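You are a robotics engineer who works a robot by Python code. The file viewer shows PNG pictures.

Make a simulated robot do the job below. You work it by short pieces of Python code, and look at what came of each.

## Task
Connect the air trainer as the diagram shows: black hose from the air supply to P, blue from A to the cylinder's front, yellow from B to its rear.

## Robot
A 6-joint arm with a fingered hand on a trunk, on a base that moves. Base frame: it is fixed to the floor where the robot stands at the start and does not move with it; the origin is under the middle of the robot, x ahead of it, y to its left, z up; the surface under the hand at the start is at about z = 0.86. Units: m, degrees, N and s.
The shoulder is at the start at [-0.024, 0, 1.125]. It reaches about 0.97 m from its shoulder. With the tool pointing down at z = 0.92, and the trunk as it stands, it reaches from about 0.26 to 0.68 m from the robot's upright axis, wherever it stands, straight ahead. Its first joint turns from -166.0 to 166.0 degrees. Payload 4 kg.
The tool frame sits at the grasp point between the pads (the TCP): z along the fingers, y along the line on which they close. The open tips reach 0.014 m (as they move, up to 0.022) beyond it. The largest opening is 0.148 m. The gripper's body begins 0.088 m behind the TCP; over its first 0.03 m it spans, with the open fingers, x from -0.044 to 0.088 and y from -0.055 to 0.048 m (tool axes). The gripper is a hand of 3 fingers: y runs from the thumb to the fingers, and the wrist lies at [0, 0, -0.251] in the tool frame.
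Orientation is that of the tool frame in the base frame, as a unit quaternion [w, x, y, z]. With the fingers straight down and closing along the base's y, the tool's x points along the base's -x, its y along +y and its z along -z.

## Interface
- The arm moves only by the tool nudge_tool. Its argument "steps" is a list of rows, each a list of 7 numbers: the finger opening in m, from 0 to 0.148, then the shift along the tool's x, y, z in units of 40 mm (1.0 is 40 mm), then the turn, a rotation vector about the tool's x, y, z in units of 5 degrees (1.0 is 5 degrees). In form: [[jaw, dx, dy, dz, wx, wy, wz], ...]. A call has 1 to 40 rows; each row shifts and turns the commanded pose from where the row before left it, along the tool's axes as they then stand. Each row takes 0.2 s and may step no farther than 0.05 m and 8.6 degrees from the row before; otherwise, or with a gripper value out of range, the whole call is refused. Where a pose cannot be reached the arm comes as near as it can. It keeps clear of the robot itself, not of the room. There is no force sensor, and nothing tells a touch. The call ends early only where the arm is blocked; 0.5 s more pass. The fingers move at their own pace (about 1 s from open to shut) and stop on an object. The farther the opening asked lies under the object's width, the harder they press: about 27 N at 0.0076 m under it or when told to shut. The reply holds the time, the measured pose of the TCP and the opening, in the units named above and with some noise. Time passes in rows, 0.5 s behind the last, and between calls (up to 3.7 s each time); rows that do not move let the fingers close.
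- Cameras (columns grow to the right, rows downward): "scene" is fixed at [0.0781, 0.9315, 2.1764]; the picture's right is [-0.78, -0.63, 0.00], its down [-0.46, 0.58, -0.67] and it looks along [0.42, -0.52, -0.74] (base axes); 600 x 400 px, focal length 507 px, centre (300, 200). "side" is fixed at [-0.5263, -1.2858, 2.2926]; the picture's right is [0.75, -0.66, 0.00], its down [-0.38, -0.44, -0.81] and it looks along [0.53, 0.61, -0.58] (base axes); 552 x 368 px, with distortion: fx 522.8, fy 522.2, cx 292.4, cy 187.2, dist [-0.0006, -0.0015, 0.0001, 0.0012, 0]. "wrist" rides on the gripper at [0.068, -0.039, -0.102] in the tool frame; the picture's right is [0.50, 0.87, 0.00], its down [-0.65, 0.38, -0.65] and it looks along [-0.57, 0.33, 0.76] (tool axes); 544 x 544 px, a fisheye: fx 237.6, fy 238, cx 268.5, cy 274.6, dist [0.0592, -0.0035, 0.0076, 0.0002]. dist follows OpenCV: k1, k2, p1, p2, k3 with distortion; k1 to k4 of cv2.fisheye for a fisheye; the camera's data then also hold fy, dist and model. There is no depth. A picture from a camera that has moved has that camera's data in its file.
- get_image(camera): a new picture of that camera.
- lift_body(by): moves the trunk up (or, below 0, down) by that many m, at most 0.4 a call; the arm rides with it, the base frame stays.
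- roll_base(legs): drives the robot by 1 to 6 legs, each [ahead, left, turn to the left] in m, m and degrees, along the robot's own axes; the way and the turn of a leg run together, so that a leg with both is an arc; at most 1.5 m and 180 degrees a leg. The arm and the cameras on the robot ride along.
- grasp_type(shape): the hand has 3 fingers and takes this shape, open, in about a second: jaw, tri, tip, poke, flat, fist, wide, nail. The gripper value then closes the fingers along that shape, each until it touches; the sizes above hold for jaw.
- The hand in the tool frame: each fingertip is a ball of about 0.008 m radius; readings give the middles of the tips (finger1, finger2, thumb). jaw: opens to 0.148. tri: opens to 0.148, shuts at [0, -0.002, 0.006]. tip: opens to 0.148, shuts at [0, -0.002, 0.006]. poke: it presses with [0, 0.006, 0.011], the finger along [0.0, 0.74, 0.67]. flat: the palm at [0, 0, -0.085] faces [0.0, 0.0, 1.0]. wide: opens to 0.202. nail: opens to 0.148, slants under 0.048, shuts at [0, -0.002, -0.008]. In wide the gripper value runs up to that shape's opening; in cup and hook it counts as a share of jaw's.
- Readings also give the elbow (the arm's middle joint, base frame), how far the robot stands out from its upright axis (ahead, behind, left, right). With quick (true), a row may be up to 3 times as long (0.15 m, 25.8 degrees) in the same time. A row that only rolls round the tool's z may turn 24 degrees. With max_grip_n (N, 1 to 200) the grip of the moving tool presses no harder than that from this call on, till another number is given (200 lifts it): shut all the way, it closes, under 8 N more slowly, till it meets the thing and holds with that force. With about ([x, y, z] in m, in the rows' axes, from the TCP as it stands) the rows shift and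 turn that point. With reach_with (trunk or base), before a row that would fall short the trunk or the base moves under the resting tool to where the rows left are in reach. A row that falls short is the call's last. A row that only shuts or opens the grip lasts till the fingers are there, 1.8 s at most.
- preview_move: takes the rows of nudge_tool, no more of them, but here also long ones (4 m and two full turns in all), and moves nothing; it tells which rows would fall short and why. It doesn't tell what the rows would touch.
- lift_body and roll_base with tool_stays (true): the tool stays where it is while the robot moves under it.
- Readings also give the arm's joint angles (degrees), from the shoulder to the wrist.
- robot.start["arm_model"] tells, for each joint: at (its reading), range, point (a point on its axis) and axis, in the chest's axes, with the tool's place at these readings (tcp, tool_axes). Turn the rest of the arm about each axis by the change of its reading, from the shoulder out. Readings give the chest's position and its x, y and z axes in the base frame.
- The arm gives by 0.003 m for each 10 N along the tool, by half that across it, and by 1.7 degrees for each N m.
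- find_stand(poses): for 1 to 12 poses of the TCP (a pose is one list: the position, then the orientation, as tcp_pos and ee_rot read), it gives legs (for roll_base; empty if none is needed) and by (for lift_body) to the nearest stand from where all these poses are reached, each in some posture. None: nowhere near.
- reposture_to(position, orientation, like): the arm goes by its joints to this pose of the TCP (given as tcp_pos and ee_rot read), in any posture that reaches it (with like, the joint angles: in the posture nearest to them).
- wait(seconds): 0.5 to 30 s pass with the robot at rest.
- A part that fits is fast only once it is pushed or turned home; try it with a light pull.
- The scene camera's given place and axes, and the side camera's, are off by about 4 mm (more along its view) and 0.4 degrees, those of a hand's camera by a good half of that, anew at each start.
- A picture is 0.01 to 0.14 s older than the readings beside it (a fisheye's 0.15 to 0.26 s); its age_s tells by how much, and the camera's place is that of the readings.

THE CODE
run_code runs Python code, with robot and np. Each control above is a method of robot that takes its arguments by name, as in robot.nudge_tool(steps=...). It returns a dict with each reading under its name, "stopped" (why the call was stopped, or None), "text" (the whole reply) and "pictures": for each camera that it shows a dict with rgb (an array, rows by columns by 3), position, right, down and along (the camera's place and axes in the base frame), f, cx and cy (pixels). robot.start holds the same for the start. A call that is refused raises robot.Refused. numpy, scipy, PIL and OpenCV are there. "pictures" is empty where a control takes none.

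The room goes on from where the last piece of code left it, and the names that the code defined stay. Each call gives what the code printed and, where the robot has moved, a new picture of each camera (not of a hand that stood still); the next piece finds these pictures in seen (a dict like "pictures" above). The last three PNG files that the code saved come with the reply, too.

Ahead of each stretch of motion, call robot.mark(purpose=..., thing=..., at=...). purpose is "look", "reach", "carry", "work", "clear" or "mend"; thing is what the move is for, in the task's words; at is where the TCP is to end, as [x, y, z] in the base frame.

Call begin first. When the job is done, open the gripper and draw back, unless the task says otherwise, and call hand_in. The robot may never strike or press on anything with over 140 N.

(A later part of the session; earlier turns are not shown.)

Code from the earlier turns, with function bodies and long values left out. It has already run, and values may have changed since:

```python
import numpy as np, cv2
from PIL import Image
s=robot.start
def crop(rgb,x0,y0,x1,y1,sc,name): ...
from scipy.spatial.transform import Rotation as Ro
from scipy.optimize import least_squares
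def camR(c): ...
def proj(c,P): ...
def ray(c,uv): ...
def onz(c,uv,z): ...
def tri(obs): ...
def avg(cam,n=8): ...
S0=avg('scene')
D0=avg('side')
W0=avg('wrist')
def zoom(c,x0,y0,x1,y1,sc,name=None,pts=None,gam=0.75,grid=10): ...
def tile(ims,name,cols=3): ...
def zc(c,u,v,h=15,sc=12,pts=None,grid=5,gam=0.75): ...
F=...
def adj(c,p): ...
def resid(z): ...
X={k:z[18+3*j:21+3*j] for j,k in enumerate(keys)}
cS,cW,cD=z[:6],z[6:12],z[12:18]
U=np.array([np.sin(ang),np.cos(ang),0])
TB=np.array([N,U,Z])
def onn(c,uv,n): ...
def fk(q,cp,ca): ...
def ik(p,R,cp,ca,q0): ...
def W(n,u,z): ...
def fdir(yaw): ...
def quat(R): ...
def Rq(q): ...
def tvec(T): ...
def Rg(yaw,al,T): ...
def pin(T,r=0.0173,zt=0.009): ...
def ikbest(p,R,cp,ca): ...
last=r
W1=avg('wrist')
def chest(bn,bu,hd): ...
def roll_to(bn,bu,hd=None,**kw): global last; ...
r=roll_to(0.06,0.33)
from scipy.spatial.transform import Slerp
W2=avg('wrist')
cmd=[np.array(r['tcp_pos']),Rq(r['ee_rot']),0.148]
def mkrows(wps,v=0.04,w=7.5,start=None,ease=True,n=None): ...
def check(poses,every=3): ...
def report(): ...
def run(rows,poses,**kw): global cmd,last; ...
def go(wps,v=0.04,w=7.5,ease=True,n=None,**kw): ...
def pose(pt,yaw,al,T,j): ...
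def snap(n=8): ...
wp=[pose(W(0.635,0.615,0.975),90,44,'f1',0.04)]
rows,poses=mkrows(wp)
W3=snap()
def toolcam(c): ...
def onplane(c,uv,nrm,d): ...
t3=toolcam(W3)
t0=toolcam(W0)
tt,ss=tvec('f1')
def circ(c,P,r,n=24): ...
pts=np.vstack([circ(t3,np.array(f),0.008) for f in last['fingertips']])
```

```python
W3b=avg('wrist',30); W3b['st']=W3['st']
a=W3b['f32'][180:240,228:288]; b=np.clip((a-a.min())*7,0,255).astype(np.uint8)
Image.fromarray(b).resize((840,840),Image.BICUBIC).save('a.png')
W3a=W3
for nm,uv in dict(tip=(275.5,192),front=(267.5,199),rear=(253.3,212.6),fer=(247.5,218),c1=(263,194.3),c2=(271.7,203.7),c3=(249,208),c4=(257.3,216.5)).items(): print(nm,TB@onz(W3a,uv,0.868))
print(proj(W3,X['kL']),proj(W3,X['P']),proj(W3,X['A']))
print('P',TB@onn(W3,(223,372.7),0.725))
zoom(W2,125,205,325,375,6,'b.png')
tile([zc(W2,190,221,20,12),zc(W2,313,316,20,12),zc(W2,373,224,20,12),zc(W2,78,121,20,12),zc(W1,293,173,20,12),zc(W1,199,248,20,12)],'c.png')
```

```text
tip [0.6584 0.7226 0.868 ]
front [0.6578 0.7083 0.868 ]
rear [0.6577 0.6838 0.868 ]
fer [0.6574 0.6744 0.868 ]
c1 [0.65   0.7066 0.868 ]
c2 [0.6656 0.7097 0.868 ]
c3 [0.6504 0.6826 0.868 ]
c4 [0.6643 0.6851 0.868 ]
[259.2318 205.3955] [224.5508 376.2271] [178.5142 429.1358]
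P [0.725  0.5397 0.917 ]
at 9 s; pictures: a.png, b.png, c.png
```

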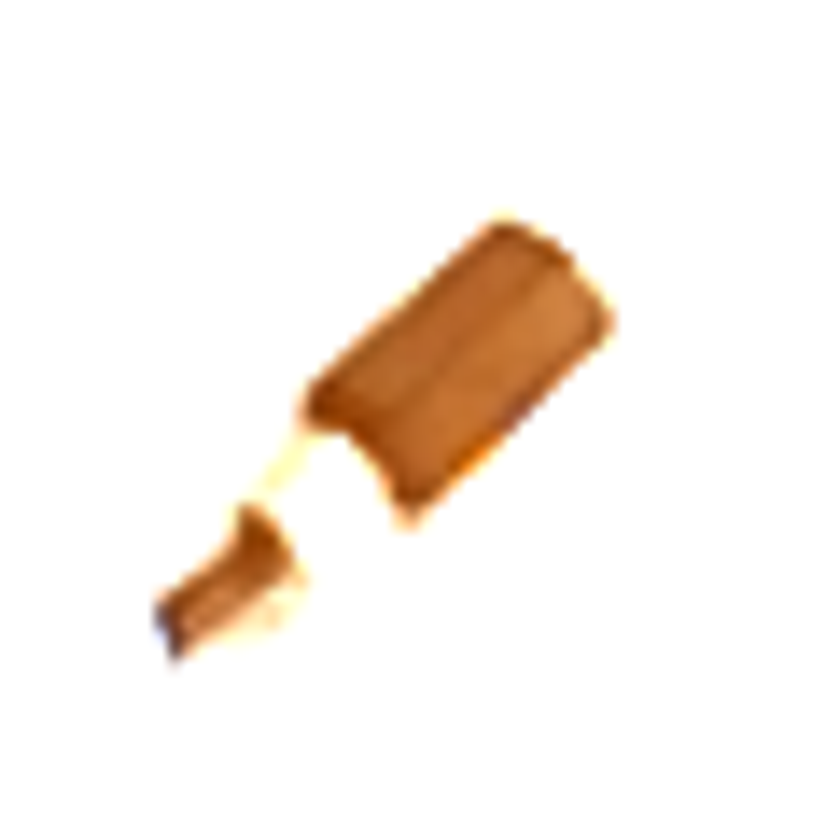

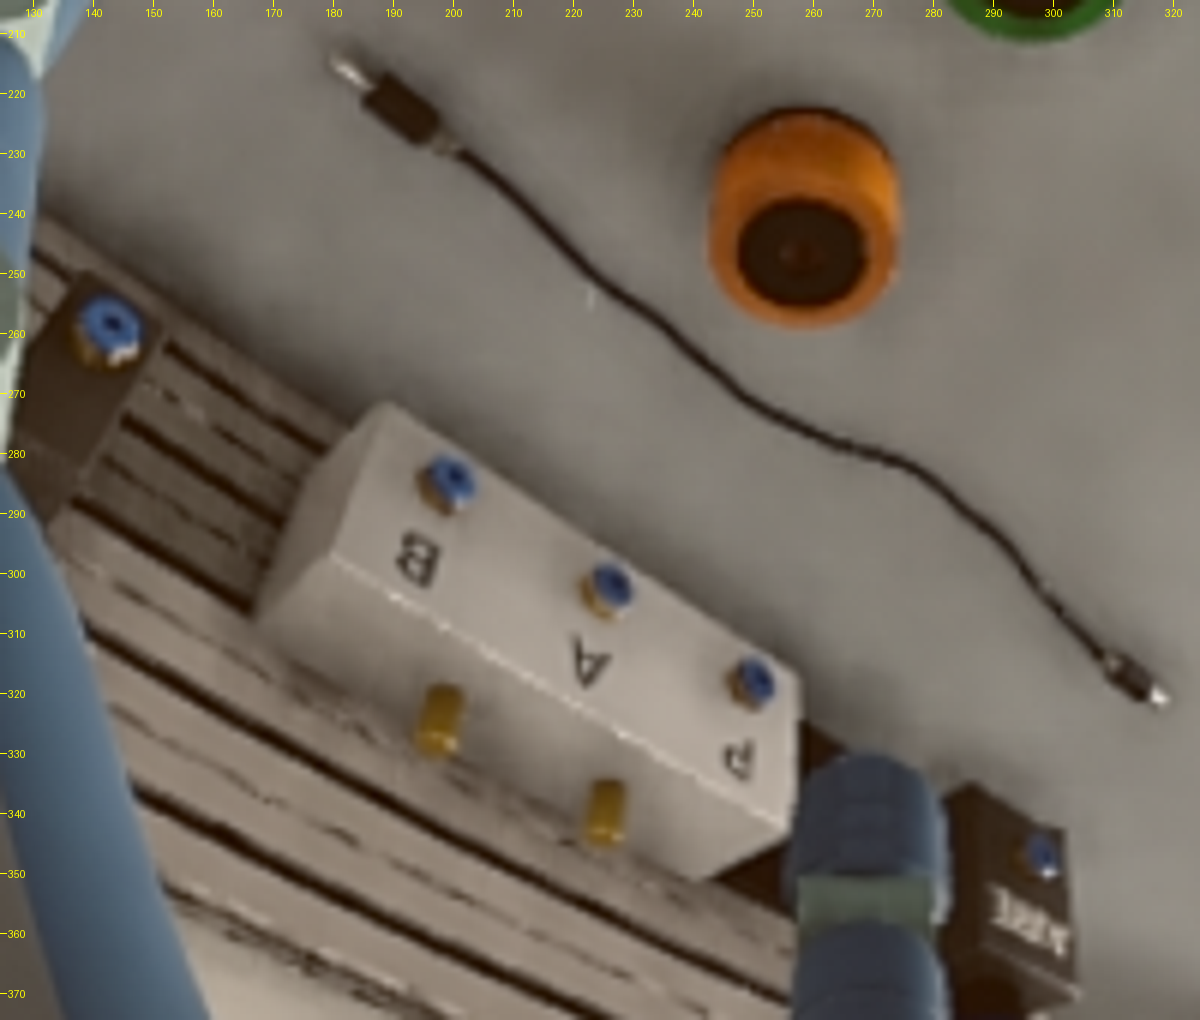

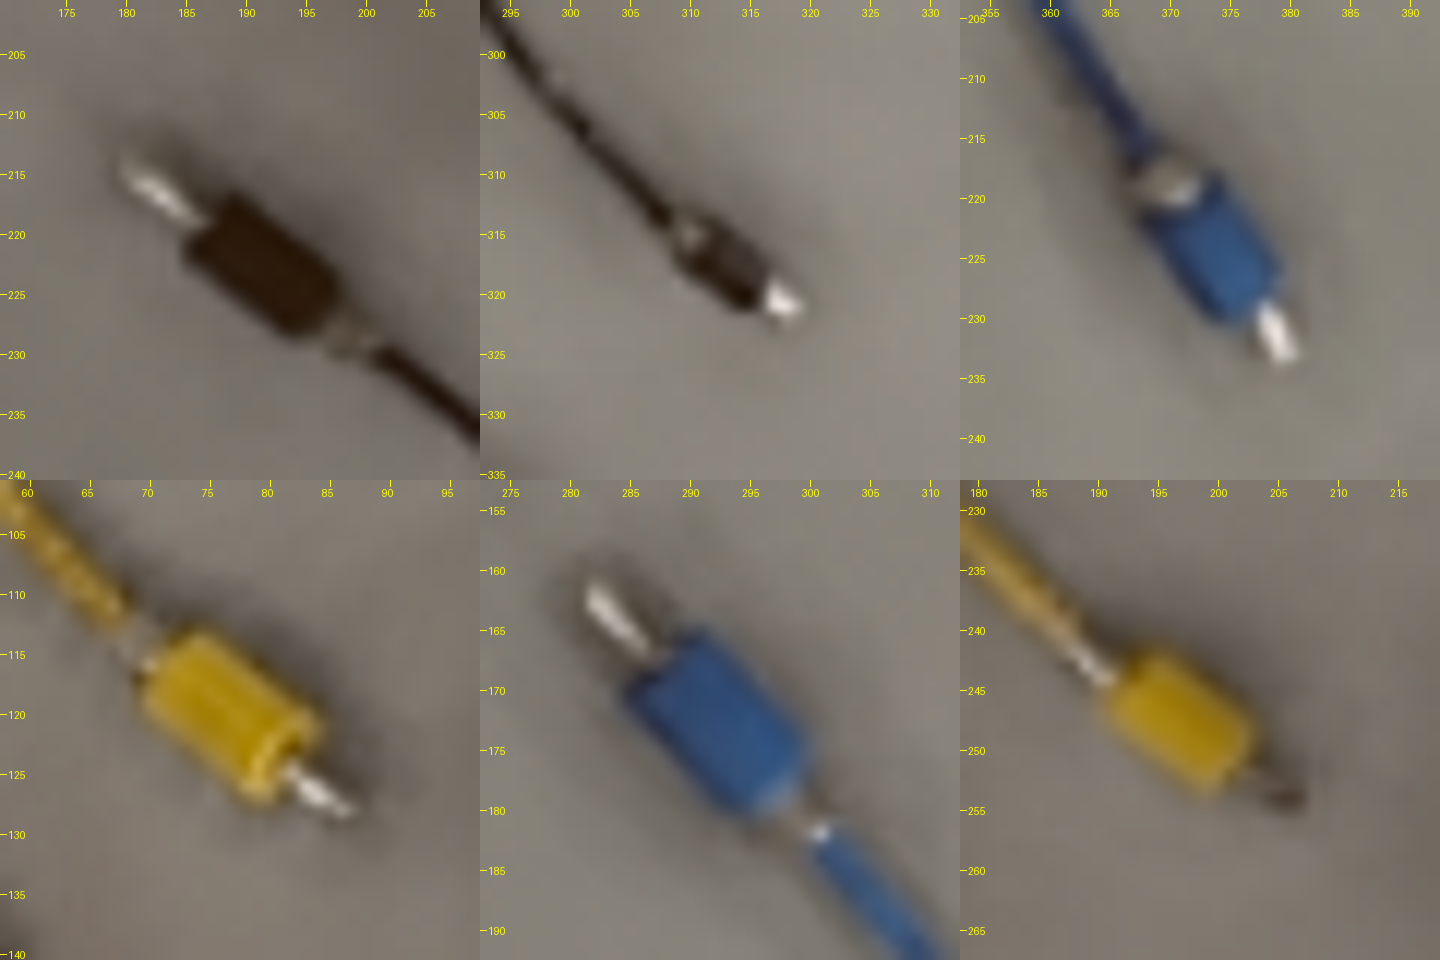

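```python
def pin(T,r=0.0173,zt=0.006): return -0.5*r*tvec(T)[0]+np.array([0,0,zt])
wp=[pose(W(0.6575,0.688,0.900),90,48,'f1',0.032)]
robot.mark(purpose='reach',thing='black hose',at=wp[-1][0].tolist())
go(wp,v=0.025)
W4=snap(16)
zoom(W4,190,160,360,330,6,'a.png',gam=0.55)
```

```text
t 10.9 stopped None tcp(nuz) [0.6568 0.6891 0.9084] err(nuz)mm [-0.7 -0.3 -2. ] rot err [-0.25  0.23  0.01]
 grip 0.0313 tips [[0.0209, 0.0125, 0.006], [-0.0203, 0.0113, 0.0057], [-0.001, -0.0238, 0.006]] r [24.4 23.2 23.8] q [0.1, 42.0, 0.0, 57.4, 52.1, 64.4, -35.8]
at 11 s; pictures: scene, wrist, side, a.png
```

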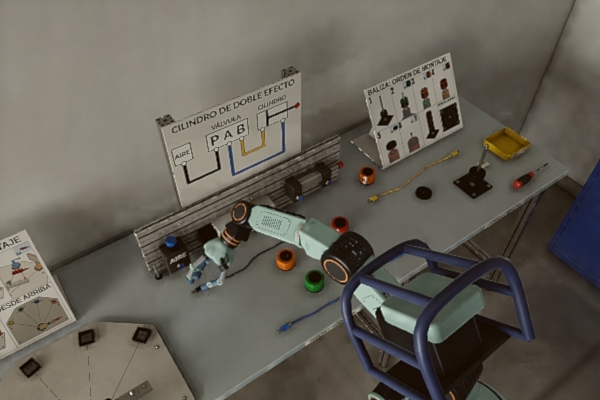

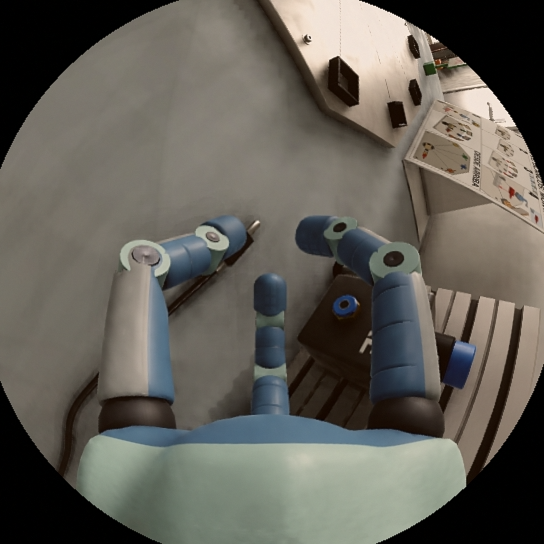

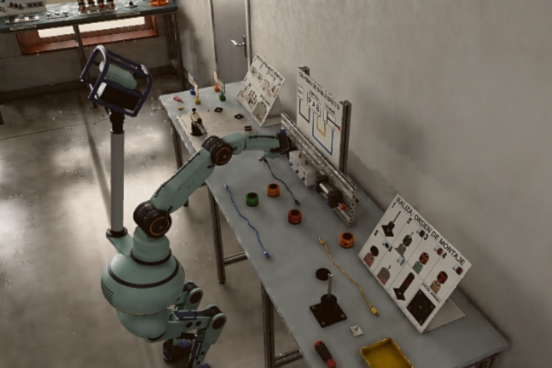

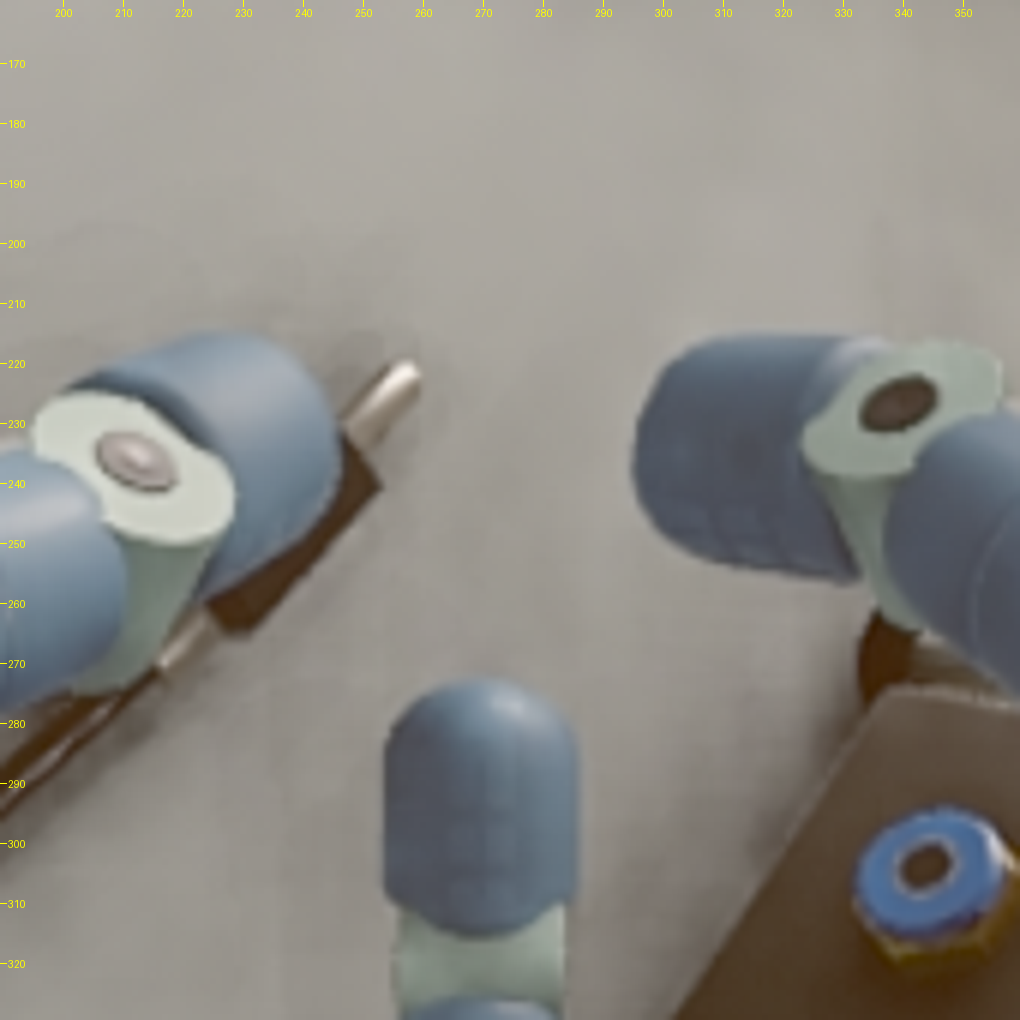

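```python
print(last['pictures'].keys())
for nm,c in(('move',last['pictures'].get('wrist')),('seen',seen['wrist']),('get',W4)):
    if c is None: continue
    c=dict(c);c['st']=W4['st'];t=toolcam(c); print(nm,c['position'],t['position'],t['right'],t['along'])
tile([zc(W4,250,230,20,12,gam=.55),zc(W4,345,307,20,12),zc(W2,143,260,20,12),zc(W2,212,293,20,12),zc(W2,250,318,20,12),zc(W2,298,347,20,12)],'a.png')
pp=proj(W1,[X[k] for k in('Cf','Cr','B','A','P','S')]); print(pp)
tile([zc(W1,u,v,15,16) for u,v in pp],'b.png')
print(proj(W2,[X[k] for k in('Cf','Cr','B','A','P','S')]))
tile([zc(W2,87,220,20,12),zc(W3,183,426,20,12),zc(W3,270,197,20,12,gam=.5)],'c.png')
```

```text
dict_keys([])
seen [0.7459 0.4478 1.0067] [ 0.0684 -0.0391 -0.1021] [ 0.4998  0.8662 -0.0002] [-0.5663  0.3269  0.7567]
get [0.7459 0.4478 1.0067] [ 0.0684 -0.0391 -0.1021] [ 0.4998  0.8662 -0.0002] [-0.5663  0.3269  0.7567]
[[215.0878 328.0016]
 [254.2909 349.52  ]
 [284.6873 357.0013]
 [299.9403 364.8283]
 [313.2988 371.862 ]
 [339.9559 384.9955]]
[[ 88.2803 219.7304]
 [143.5229 259.3777]
 [199.4748 285.4689]
 [226.305  302.717 ]
 [250.2683 318.1683]
 [297.72   346.857 ]]
at 11 s; pictures: a.png, b.png, c.png
```

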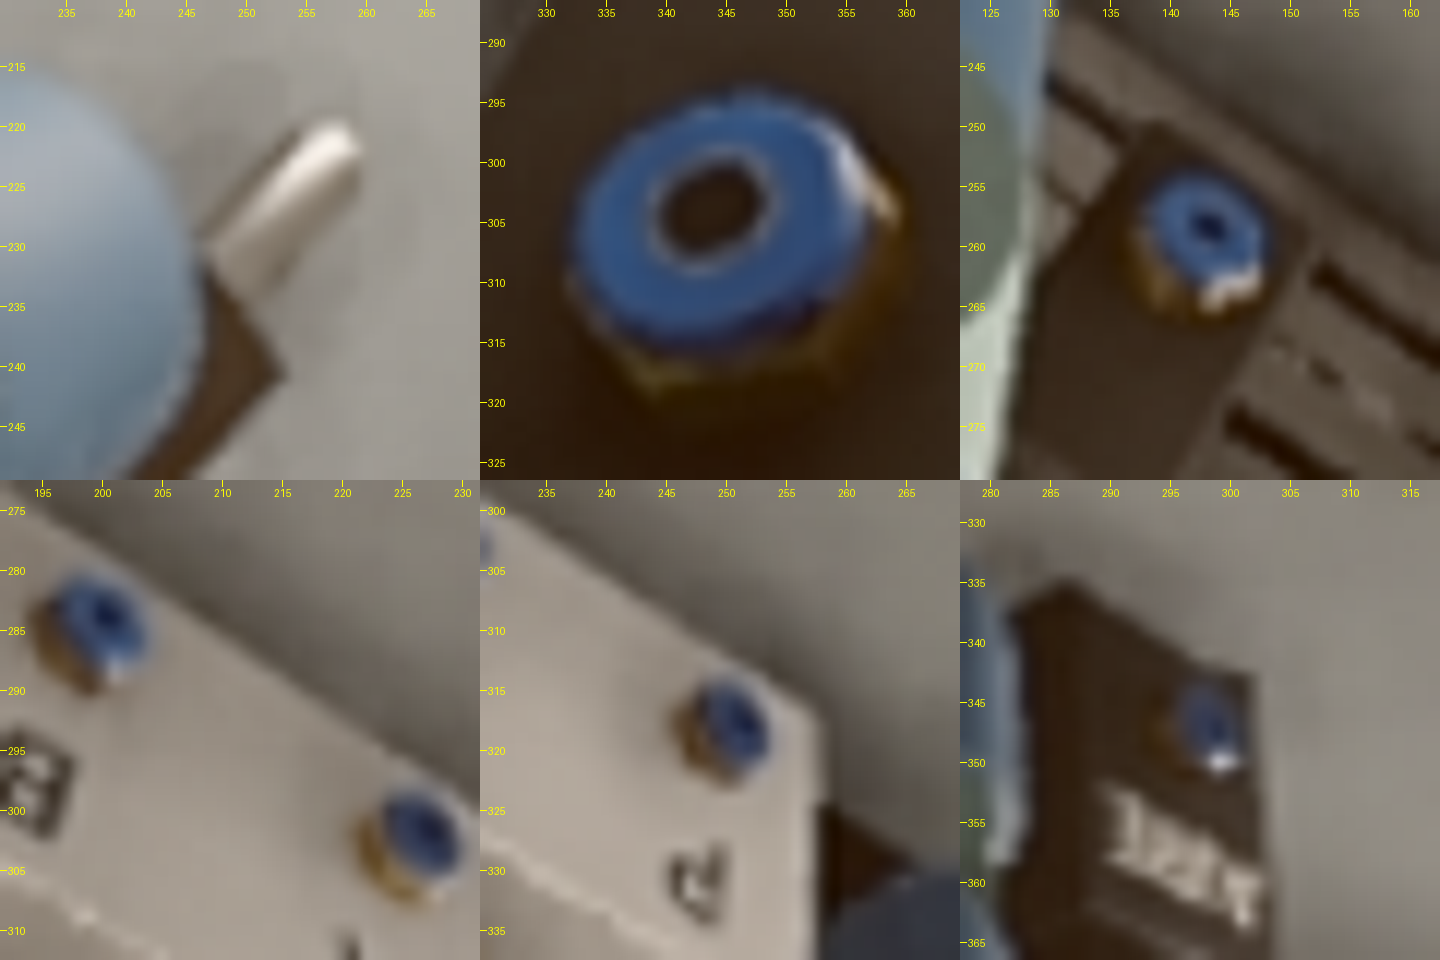

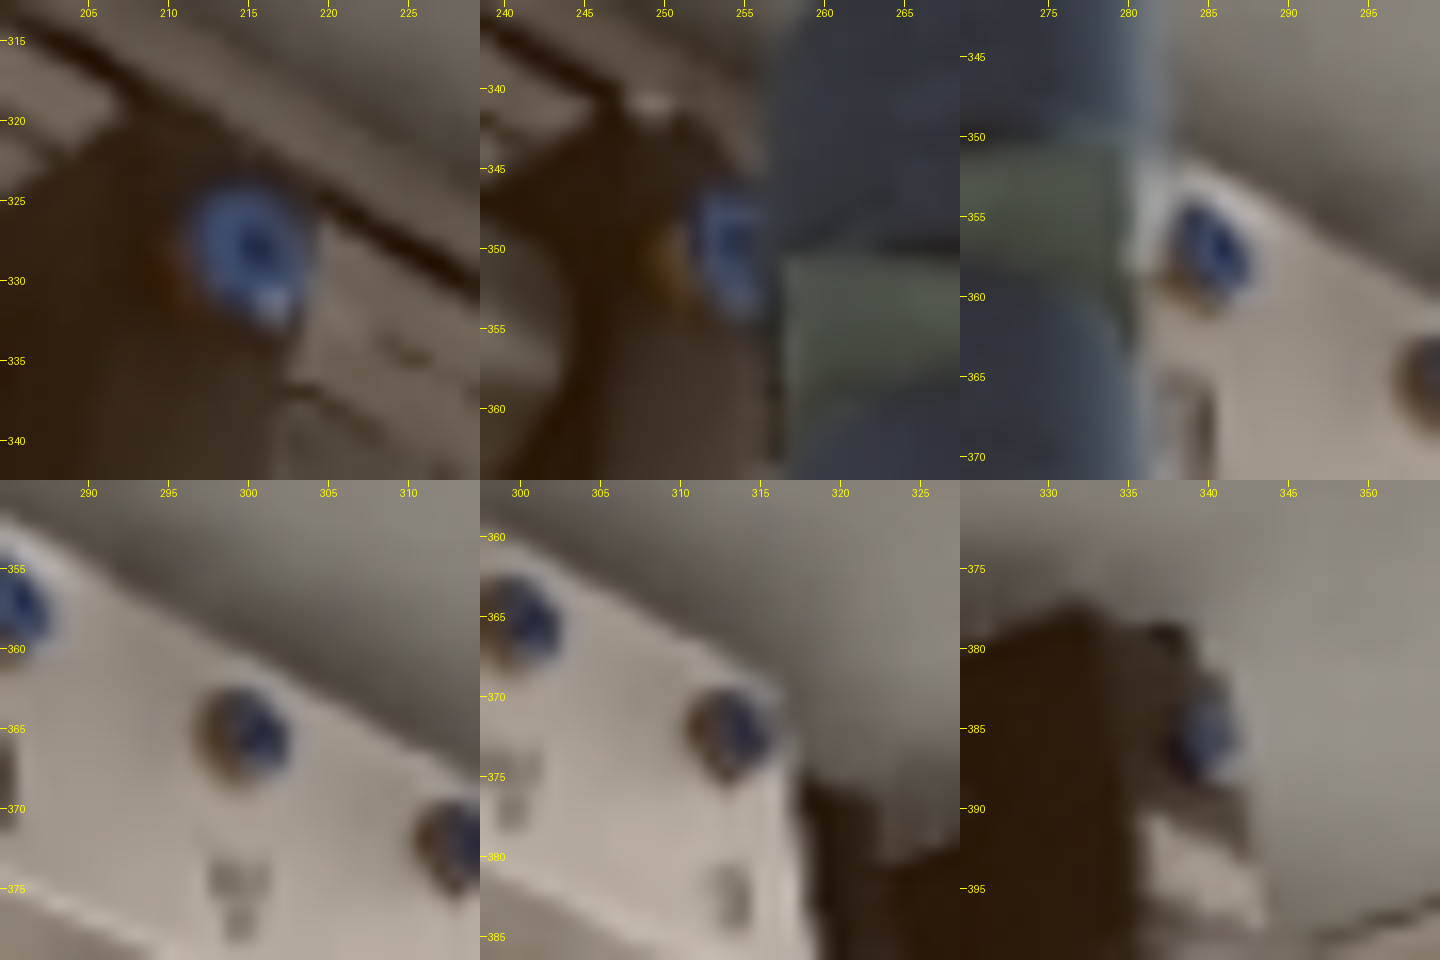

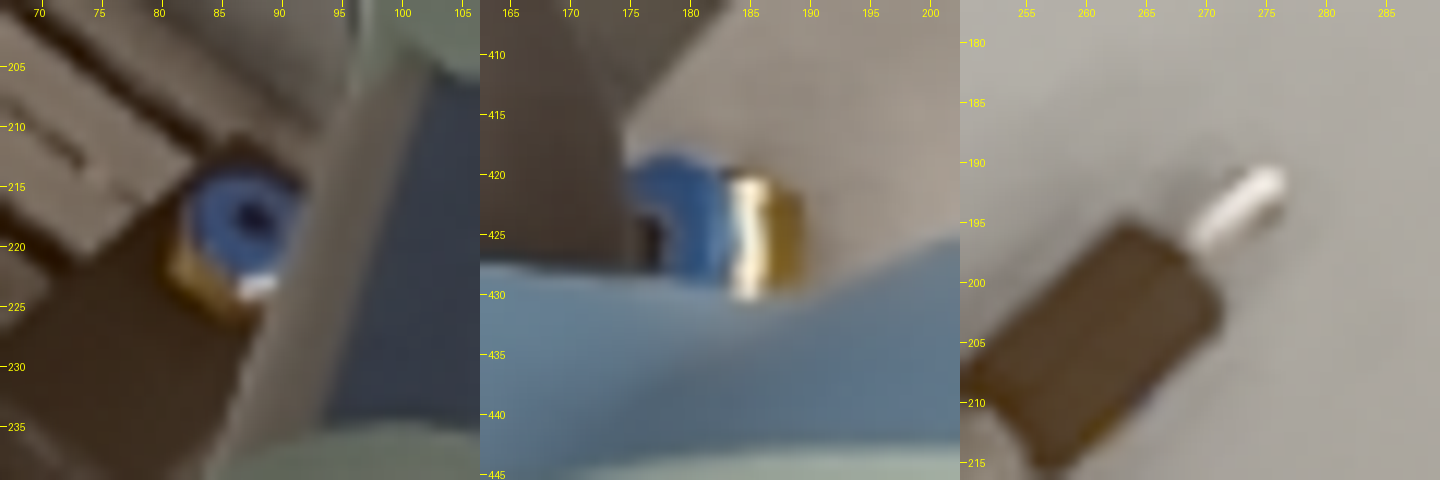

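```python
CM_p=np.array([0.0684,-0.0394,-0.102]); CM_R=np.array([[0.5,0.866,0],[-0.6553,0.3783,-0.6538],[-0.5662,0.3269,0.7567]]).T
u_,_,v_=np.linalg.svd(CM_R); CM_R=u_@v_
def toolpose(c):
    """mean of the two noisy readings of the tool pose for this picture"""
    st=c['st']; R1=Rq(st['ee_rot']); p1=np.array(st['tcp_pos'])
    R2=camR(c)@CM_R.T; p2=c['position']-R2@CM_p
    return (p1+p2)/2, Ro.from_matrix([R1,R2]).mean().as_matrix()
def wcam(c,p,R,m):
    o=dict(c); Rc=R@Ro.from_rotvec(m[3:]).as_matrix()@CM_R; o['position']=p+R@(CM_p+m[:3]); o['right'],o['down'],o['along']=Rc.T; return o
V={'W0':W0,'W1':W1,'W2':W2,'W3':W3,'W4':W4}
OB=[] # (view,feature,uv,sigma)
for k,v in F.items():
    sg=0.8 if k in('S','P','A','B','Cr','Cf') else 0.4
    for nm,uv in zip(('S0','W0','D0'),v):
        if uv is not None: OB.append((nm,k,uv,sg))
for k,d in {'S':dict(W4=(343.6,303.8),W2=(298.7,346.5),W1=(340.3,385.5)),'P':dict(W3=(223,372.7),W2=(251.3,317.7),W1=(314.2,372.3)),
 'A':dict(W2=(227.2,301.6),W1=(300.8,365.3)),'B':dict(W2=(200.4,283.7),W1=(285.8,357.1)),'Cr':dict(W2=(143.3,258.4),W1=(254.5,349.6)),'Cf':dict(W2=(87.6,217.6),W1=(215.5,327.9)),
 'kLt':dict(W4=(257.3,222.3),W3=(274.7,192.7),W2=(317.8,321),S0=(191.3,292)),'kL':dict(W3=(260.4,205.7),W2=(313,318)),'kR':dict(W2=(191,223)),'bL':dict(W2=(373.8,224.5)),'bR':dict(W1=(292,172.7)),'yL':dict(W1=(197,247.7),W2=(77,120)),'or1':dict(W2=(258.2,246.6)),'br1':dict(W2=(225.3,340)),'br2':dict(W2=(197.8,324.3))}.items():
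    for nm,uv in d.items(): OB.append((nm,k,uv,0.35 if k[0] in 'SPABC' else 0.5))
X['kLt']=W(.658,.722,.868)
def BA(verbose=True):
    global X,MT,CAM,cS,cD,TP
    ks=sorted({o[1] for o in OB}); vs=list(V); TP0={v:toolpose(V[v]) for v in vs}
    def unpack(z):
        cams={'S0':adj(S0,z[:6]),'D0':adj(D0,z[6:12])}; m=z[12:18]; tp={}
        for i,v in enumerate(vs):
            e=z[18+6*i:24+6*i]; p,R=TP0[v]; tp[v]=(p+e[:3],Ro.from_rotvec(e[3:]).as_matrix()@R); cams[v]=wcam(V[v],*tp[v],m)
        o=18+6*len(vs); return cams,m,{k:z[o+3*j:o+3*j+3] for j,k in enumerate(ks)},tp
    byv={}
    for o in OB: byv.setdefault(o[0],[]).append(o)
    def res(z):
        cams,m,P,_=unpack(z); r=[]
        for v,os in byv.items():
            r.append(((proj(cams[v],[P[o[1]] for o in os]).reshape(-1,2)-np.array([o[2] for o in os]))/np.array([o[3] for o in os])[:,None]).ravel())
        sg=np.r_[[.004]*3,[.007]*3,[.004]*3,[.007]*3,[.0015]*3,[.004]*3,np.tile([.0006]*3+[.0015]*3,len(vs))]
        r.append(z[:len(sg)]/sg)
        zs=np.array([P[k][2] for k in('kL','kR','bL','bR','yL','yR','kLt')]); r.append((zs-zs.mean())/.0004)
        zs=np.array([P[k][2] for k in'PAB']); r.append((zs-zs.mean())/.0002); r.append([(P['Cr'][2]-P['Cf'][2])/.0002]); r.append((P['P']+P['B']-2*P['A'])/.0002)
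        return np.concatenate(r)
    o=least_squares(res,np.r_[np.zeros(18+6*len(vs)),np.concatenate([X[k] for k in ks])],loss='soft_l1',f_scale=2,x_scale=0.001)
    CAM,MT,P,TP=unpack(o.x); X.update(P); cS,cD=o.x[:6],o.x[6:12]
    C=np.linalg.inv(o.jac.T@o.jac); sd=np.sqrt(np.diag(C))
    if verbose:
        print('mount',MT*1000,'sd',sd[12:18]*1000,'rms',np.std(o.fun))
        for i,v in enumerate(vs): print(v,np.round(o.x[18+6*i:24+6*i]*1000,1))
        for j,k in enumerate(ks): print(k,TB@X[k],np.round(sd[18+6*len(vs)+3*j:][:3]*1000,1))
        for v,k,uv,sg in OB:
            e=proj(CAM[v],X[k])-uv
            if np.abs(e).max()>2*sg: print(' big',v,k,e)
BA()
def tcam(c): return wcam(c,np.zeros(3),np.eye(3),MT)
t4=tcam(W4)
pts=np.vstack([circ(t4,np.array(f),0.008) for f in last['fingertips']])
zoom(W4,190,190,360,330,6,'a.png',pts=pts)
```

```text
mount [-0.4099  1.3091 -0.8874  3.6326 -1.3759 -2.6484] sd [1.1321 1.1035 1.4459 1.9287 2.4891 2.0464] rms 0.4939565307615098
W0 [ 0.  -0.2  0.2 -0.4 -0.5 -0.4]
W1 [-0.2  0.  -0.  -0.2  0.7  0.5]
W2 [ 0.3  0.4 -0.2  0.9 -0.1 -0.1]
W3 [-0.6  0.1 -0.1 -0.5  0.6  1. ]
W4 [ 0.6 -0.3  0.3  0.  -0.1 -0.2]
A [0.7233 0.4707 0.9215] [1.4 0.9 1.8]
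B [0.7234 0.4004 0.9215] [1.6 1.  1.8]
Cf [0.722  0.1598 0.9516] [1.5 1.  1.9]
Cr [0.7225 0.2799 0.9516] [1.5 0.9 1.9]
P [0.7233 0.541  0.9215] [1.4 0.9 1.8]
S [0.7228 0.711  0.922 ] [2.2 1.2 2. ]
bL [0.4027 0.556  0.8701] [1.3 1.4 1.9]
bR [0.4006 0.0457 0.87  ] [1.3 1.2 1.9]
br1 [0.7599 0.5055 0.983 ] [1.8 1.2 2.2]
br2 [0.76   0.4357 0.983 ] [1.8 1.1 2.1]
gr [0.4733 0.4008 0.902 ] [1.4 1.4 2.2]
kL [0.6569 0.6956 0.87  ] [1.5 1.3 1.9]
kLt [0.6569 0.7196 0.87  ] [1.5 1.3 1.9]
kR [0.655  0.3142 0.87  ] [1.5 1.1 1.9]
knob [0.757  0.0864 0.9681] [1.9 1.2 2.3]
or1 [0.5872 0.4272 0.9028] [1.5 1.1 2.3]
or2 [ 0.7241 -0.0161  0.9026] [1.9 1.2 2.5]
red [0.5968 0.2109 0.8995] [1.6 1.2 2.4]
yL [0.6358 0.0277 0.8701] [1.5 1.1 1.9]
yR [ 0.6355 -0.3714  0.87  ] [1.9 1.7 1.9]
at 11 s; pictures: a.png
```

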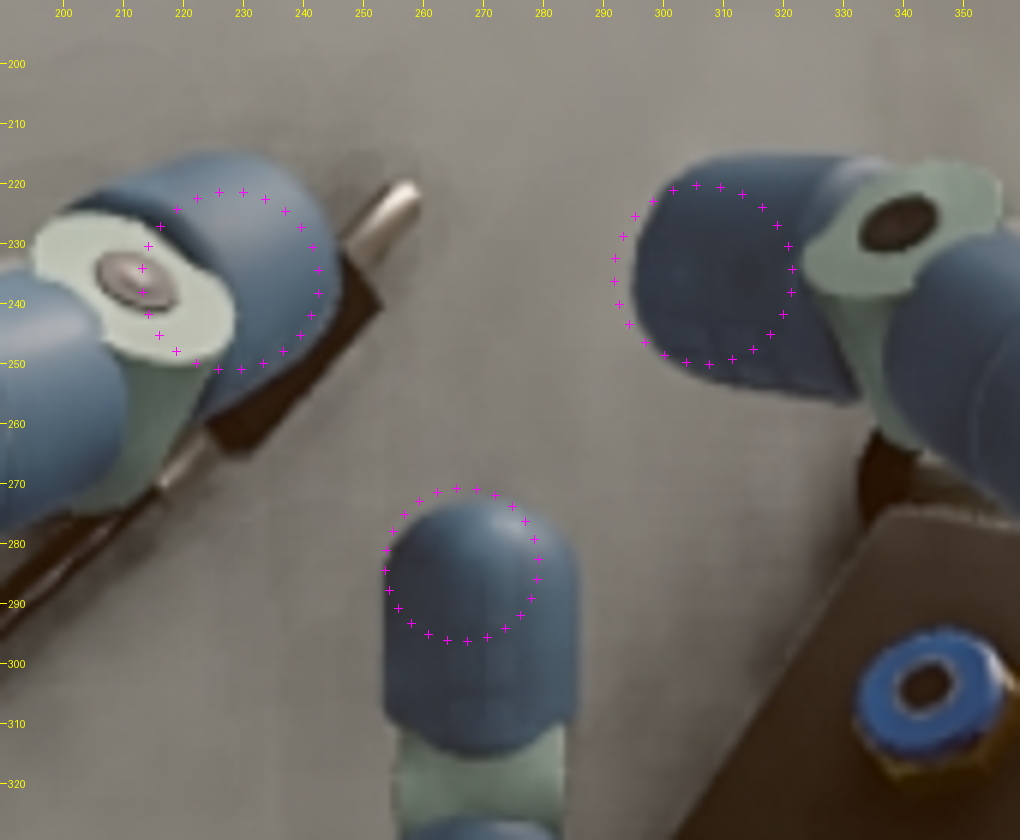

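```python
tile([zc(W0,268,350,25,9,grid=10),zc(W0,268,392,25,9,grid=10),zc(W4,270,370,25,9,grid=10),zc(W0,101,251,25,9,grid=10),zc(W0,441,254,25,9,grid=10),zc(W4,270,300,25,9,grid=10)],'a.png')
tile([zc(W0,116,192,25,9,grid=10),zc(W0,422,192,25,9,grid=10),zc(W4,144,255,25,9,grid=10),zc(W4,393,259,25,9,grid=10),zc(W4,212,236,25,9,grid=10),zc(W4,339,227,25,9,grid=10)],'b.png')
```

```text
at 11 s; pictures: a.png, b.png
```

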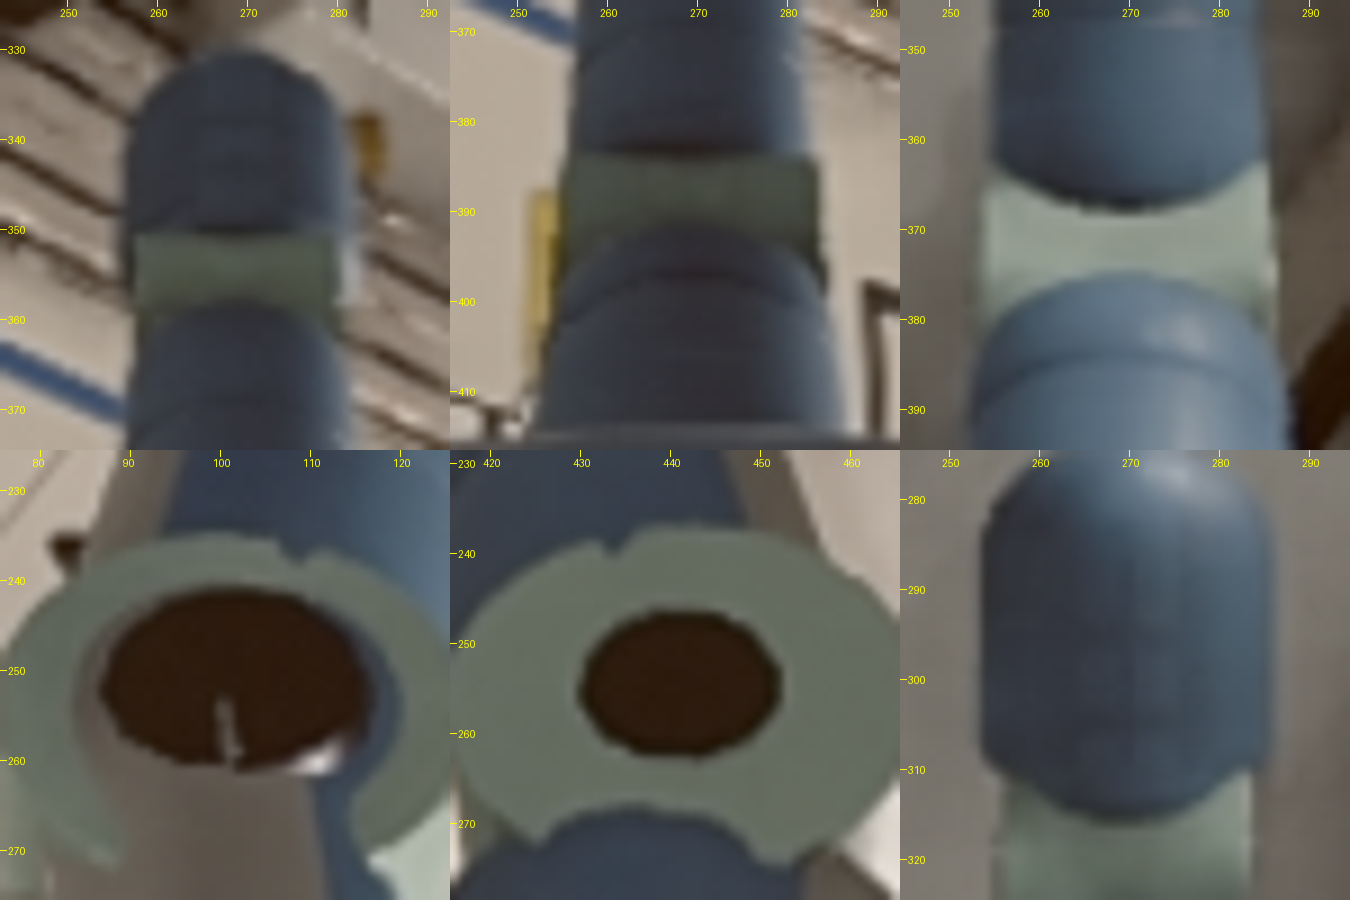

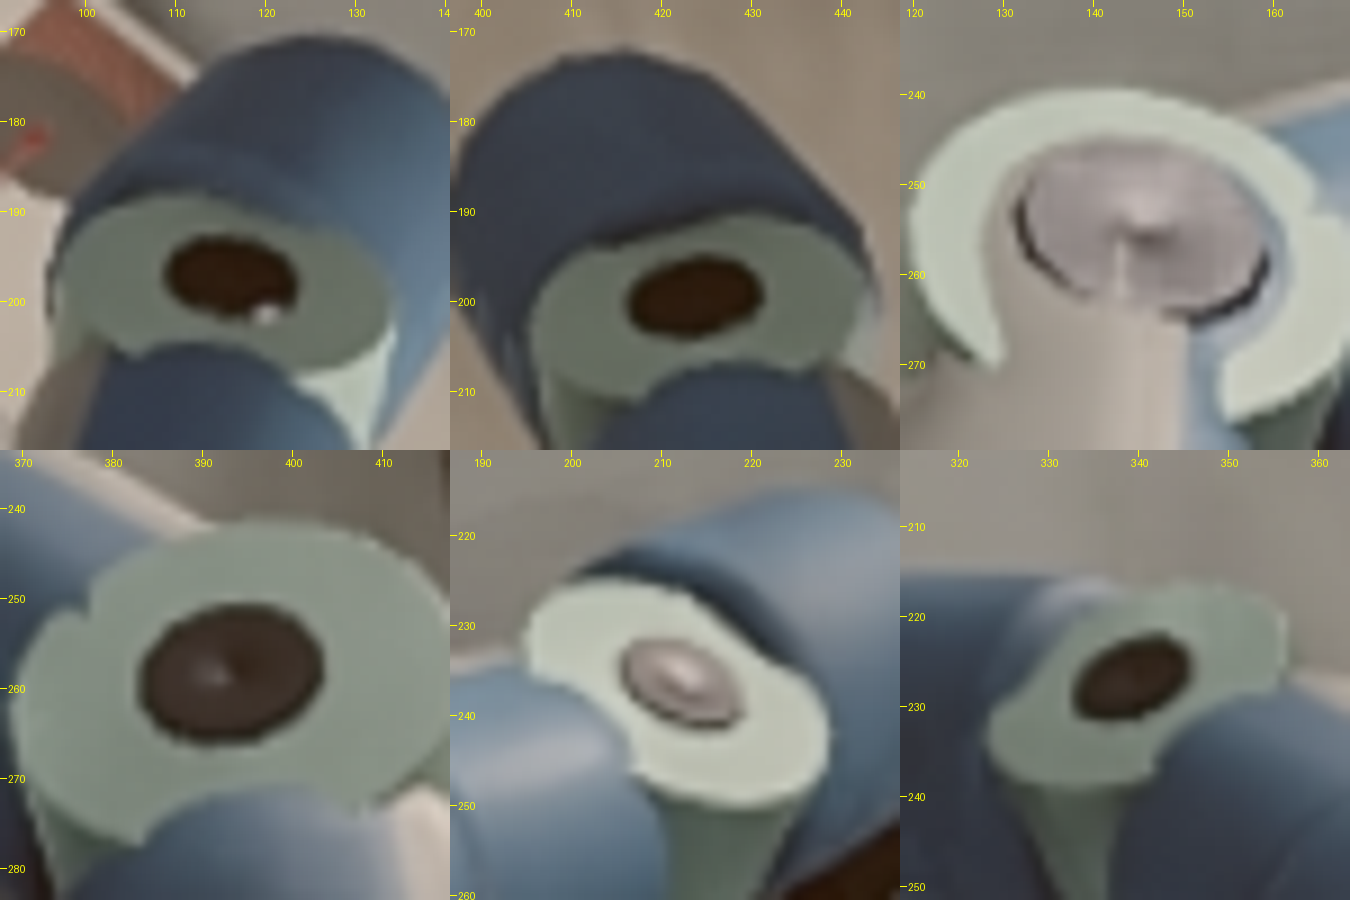

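```python
t2=tvec('f2')[0]
SYM=[(t2*.0804+[0,0,-.016],268.7),(t2*.0687+[0,0,-.048],269.1),(t2*.027,269.7),(t2*.052+[0,0,-.044],269.6)]
EXTRA=[lambda m,P,cams:(proj(wcam(W0,np.zeros(3),np.eye(3),m),[a for a,b in SYM])[:,0]-np.array([b for a,b in SYM]))/0.5]
def BA(verbose=True,show=None):
    global X,MT,CAM,cS,cD,TP
    ks=sorted({o[1] for o in OB}); vs=list(V); TP0={v:toolpose(V[v]) for v in vs}
    def unpack(z):
        cams={'S0':adj(S0,z[:6]),'D0':adj(D0,z[6:12])}; m=z[12:18]; tp={}
        for i,v in enumerate(vs):
            e=z[18+6*i:24+6*i]; p,R=TP0[v]; tp[v]=(p+e[:3],Ro.from_rotvec(e[3:]).as_matrix()@R); cams[v]=wcam(V[v],*tp[v],m)
        o=18+6*len(vs); return cams,m,{k:z[o+3*j:o+3*j+3] for j,k in enumerate(ks)},tp
    byv={}
    for o in OB: byv.setdefault(o[0],[]).append(o)
    def res(z):
        cams,m,P,_=unpack(z); r=[]
        for v,os in byv.items():
            r.append(((proj(cams[v],[P[o[1]] for o in os]).reshape(-1,2)-np.array([o[2] for o in os]))/np.array([o[3] for o in os])[:,None]).ravel())
        sg=np.r_[[.004]*3,[.007]*3,[.004]*3,[.007]*3,[.0015]*3,[.004]*3,np.tile([.0006]*3+[.0015]*3,len(vs))]
        r.append(z[:len(sg)]/sg)
        zs=np.array([P[k][2] for k in('kL','kR','bL','bR','yL','yR','kLt')]); r.append((zs-zs.mean())/.0004)
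        zs=np.array([P[k][2] for k in'PAB']); r.append((zs-zs.mean())/.0002); r.append([(P['Cr'][2]-P['Cf'][2])/.0002]); r.append((P['P']+P['B']-2*P['A'])/.0002)
        for f in EXTRA: r.append(np.atleast_1d(f(m,P,cams)))
        return np.concatenate(r)
    o=least_squares(res,np.r_[np.zeros(18+6*len(vs)),np.concatenate([X[k] for k in ks])],loss='soft_l1',f_scale=2,x_scale=0.001)
    CAM,MT,P,TP=unpack(o.x); X.update(P); cS,cD=o.x[:6],o.x[6:12]
    C=np.linalg.inv(o.jac.T@o.jac); sd=np.sqrt(np.diag(C))
    if verbose:
        print('mount',MT*1000,'sd',sd[12:18]*1000,'rms',np.std(o.fun))
        for i,v in list(enumerate(vs))[-3:]: print(v,np.round(o.x[18+6*i:24+6*i]*1000,1))
        for j,k in enumerate(ks):
            if show is None or k in show: print(k,TB@X[k],np.round(sd[18+6*len(vs)+3*j:][:3]*1000,1))
        for v,k,uv,sg in OB:
            e=proj(CAM[v],X[k])-uv
            if np.abs(e).max()>2*sg: print(' big',v,k,e)
BA(show=['S','P','A','B','Cr','Cf','kL','kLt'])
p,R=TP['W4']; print('pinch now',TB@(p+R@pin('f1')),'cmd',TB@(cmd[0]+cmd[1]@pin('f1')))
for f in last['fingertips']: print(TB@(p+R@np.array(f)))
```

```text
mount [-1.5407 -0.1444 -0.7288  2.999   0.9179 -3.8968] sd [0.9912 0.707  1.429  1.8125 2.0223 1.8964] rms 0.5084208520910879
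W2 [ 0.1  0.5 -0.3  1.1  0.4  0.1]
W3 [-0.5 -0.  -0.  -0.7  0.5  1. ]
W4 [ 0.7 -0.3  0.3  0.1 -0.1 -0.2]
A [0.7233 0.4702 0.9202] [1.3 0.8 1.7]
B [0.7235 0.3999 0.9202] [1.6 0.9 1.7]
Cf [0.7225 0.1592 0.9504] [1.5 0.9 1.8]
Cr [0.7228 0.2794 0.9504] [1.5 0.9 1.8]
P [0.723  0.5404 0.9202] [1.3 0.9 1.7]
S [0.7225 0.7106 0.9207] [2.2 1.2 1.9]
kL [0.6564 0.695  0.8691] [1.4 1.3 1.8]
kLt [0.6563 0.719  0.8691] [1.4 1.3 1.8]
pinch now [0.6576 0.6877 0.8984] cmd [0.6575 0.688  0.9   ]
[0.6581 0.7098 0.9228]
[0.6775 0.6852 0.8961]
[0.6375 0.6849 0.8954]
at 11 s; pictures: none, as the robot has not moved
```

```python
wp=[pose(W(0.6564,0.6900,0.8730),90,48,'f1',0.027)]
robot.mark(purpose='reach',thing='black hose',at=wp[-1][0].tolist())
go(wp,v=0.008)
W5=snap(16)
def cyl(c,p0,p1,r,n=16):
    a=(p1-p0)/np.linalg.norm(p1-p0); b=np.cross(a,[0.1,0.2,1]);b/=np.linalg.norm(b);d=np.cross(a,b)
    return proj(c,[p+r*(np.cos(t)*b+np.sin(t)*d) for p in(p0,p1) for t in np.linspace(0,2*np.pi,n,endpoint=False)])
def plugpts(c,ctr,ax): return np.vstack([cyl(c,ctr-0.012*ax,ctr+0.012*ax,0.0068),cyl(c,ctr+0.012*ax,ctr+0.025*ax,0.0025,8)])
def cam_of(c): return wcam(c,*toolpose(c),MT)
c5=cam_of(W5)
zoom(W5,205,195,335,315,8,'a.png',gam=0.55)
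zoom(W5,205,195,335,315,8,'b.png',gam=0.55,pts=plugpts(c5,X['kL'],U))
p,R=toolpose(W5)
for f in last['fingertips']: print(TB@(p+R@np.array(f)))
```

```text
t 12.2 stopped None tcp(nuz) [0.657  0.6913 0.8814] err(nuz)mm [ 0.6  0.  -2. ] rot err [-0.22  0.13 -0.14]
 grip 0.0274 tips [[0.0192, 0.0112, 0.0065], [-0.0195, 0.0108, 0.0058], [0.0004, -0.021, 0.006]] r [22.2 22.3 21. ] q [-0.1, 43.7, 0.0, 58.6, 53.3, 62.5, -38.4]
[0.6573 0.7106 0.8936]
[0.6762 0.6874 0.8691]
[0.6387 0.6885 0.87  ]
at 12 s; pictures: scene, wrist, side, a.png, b.png
```

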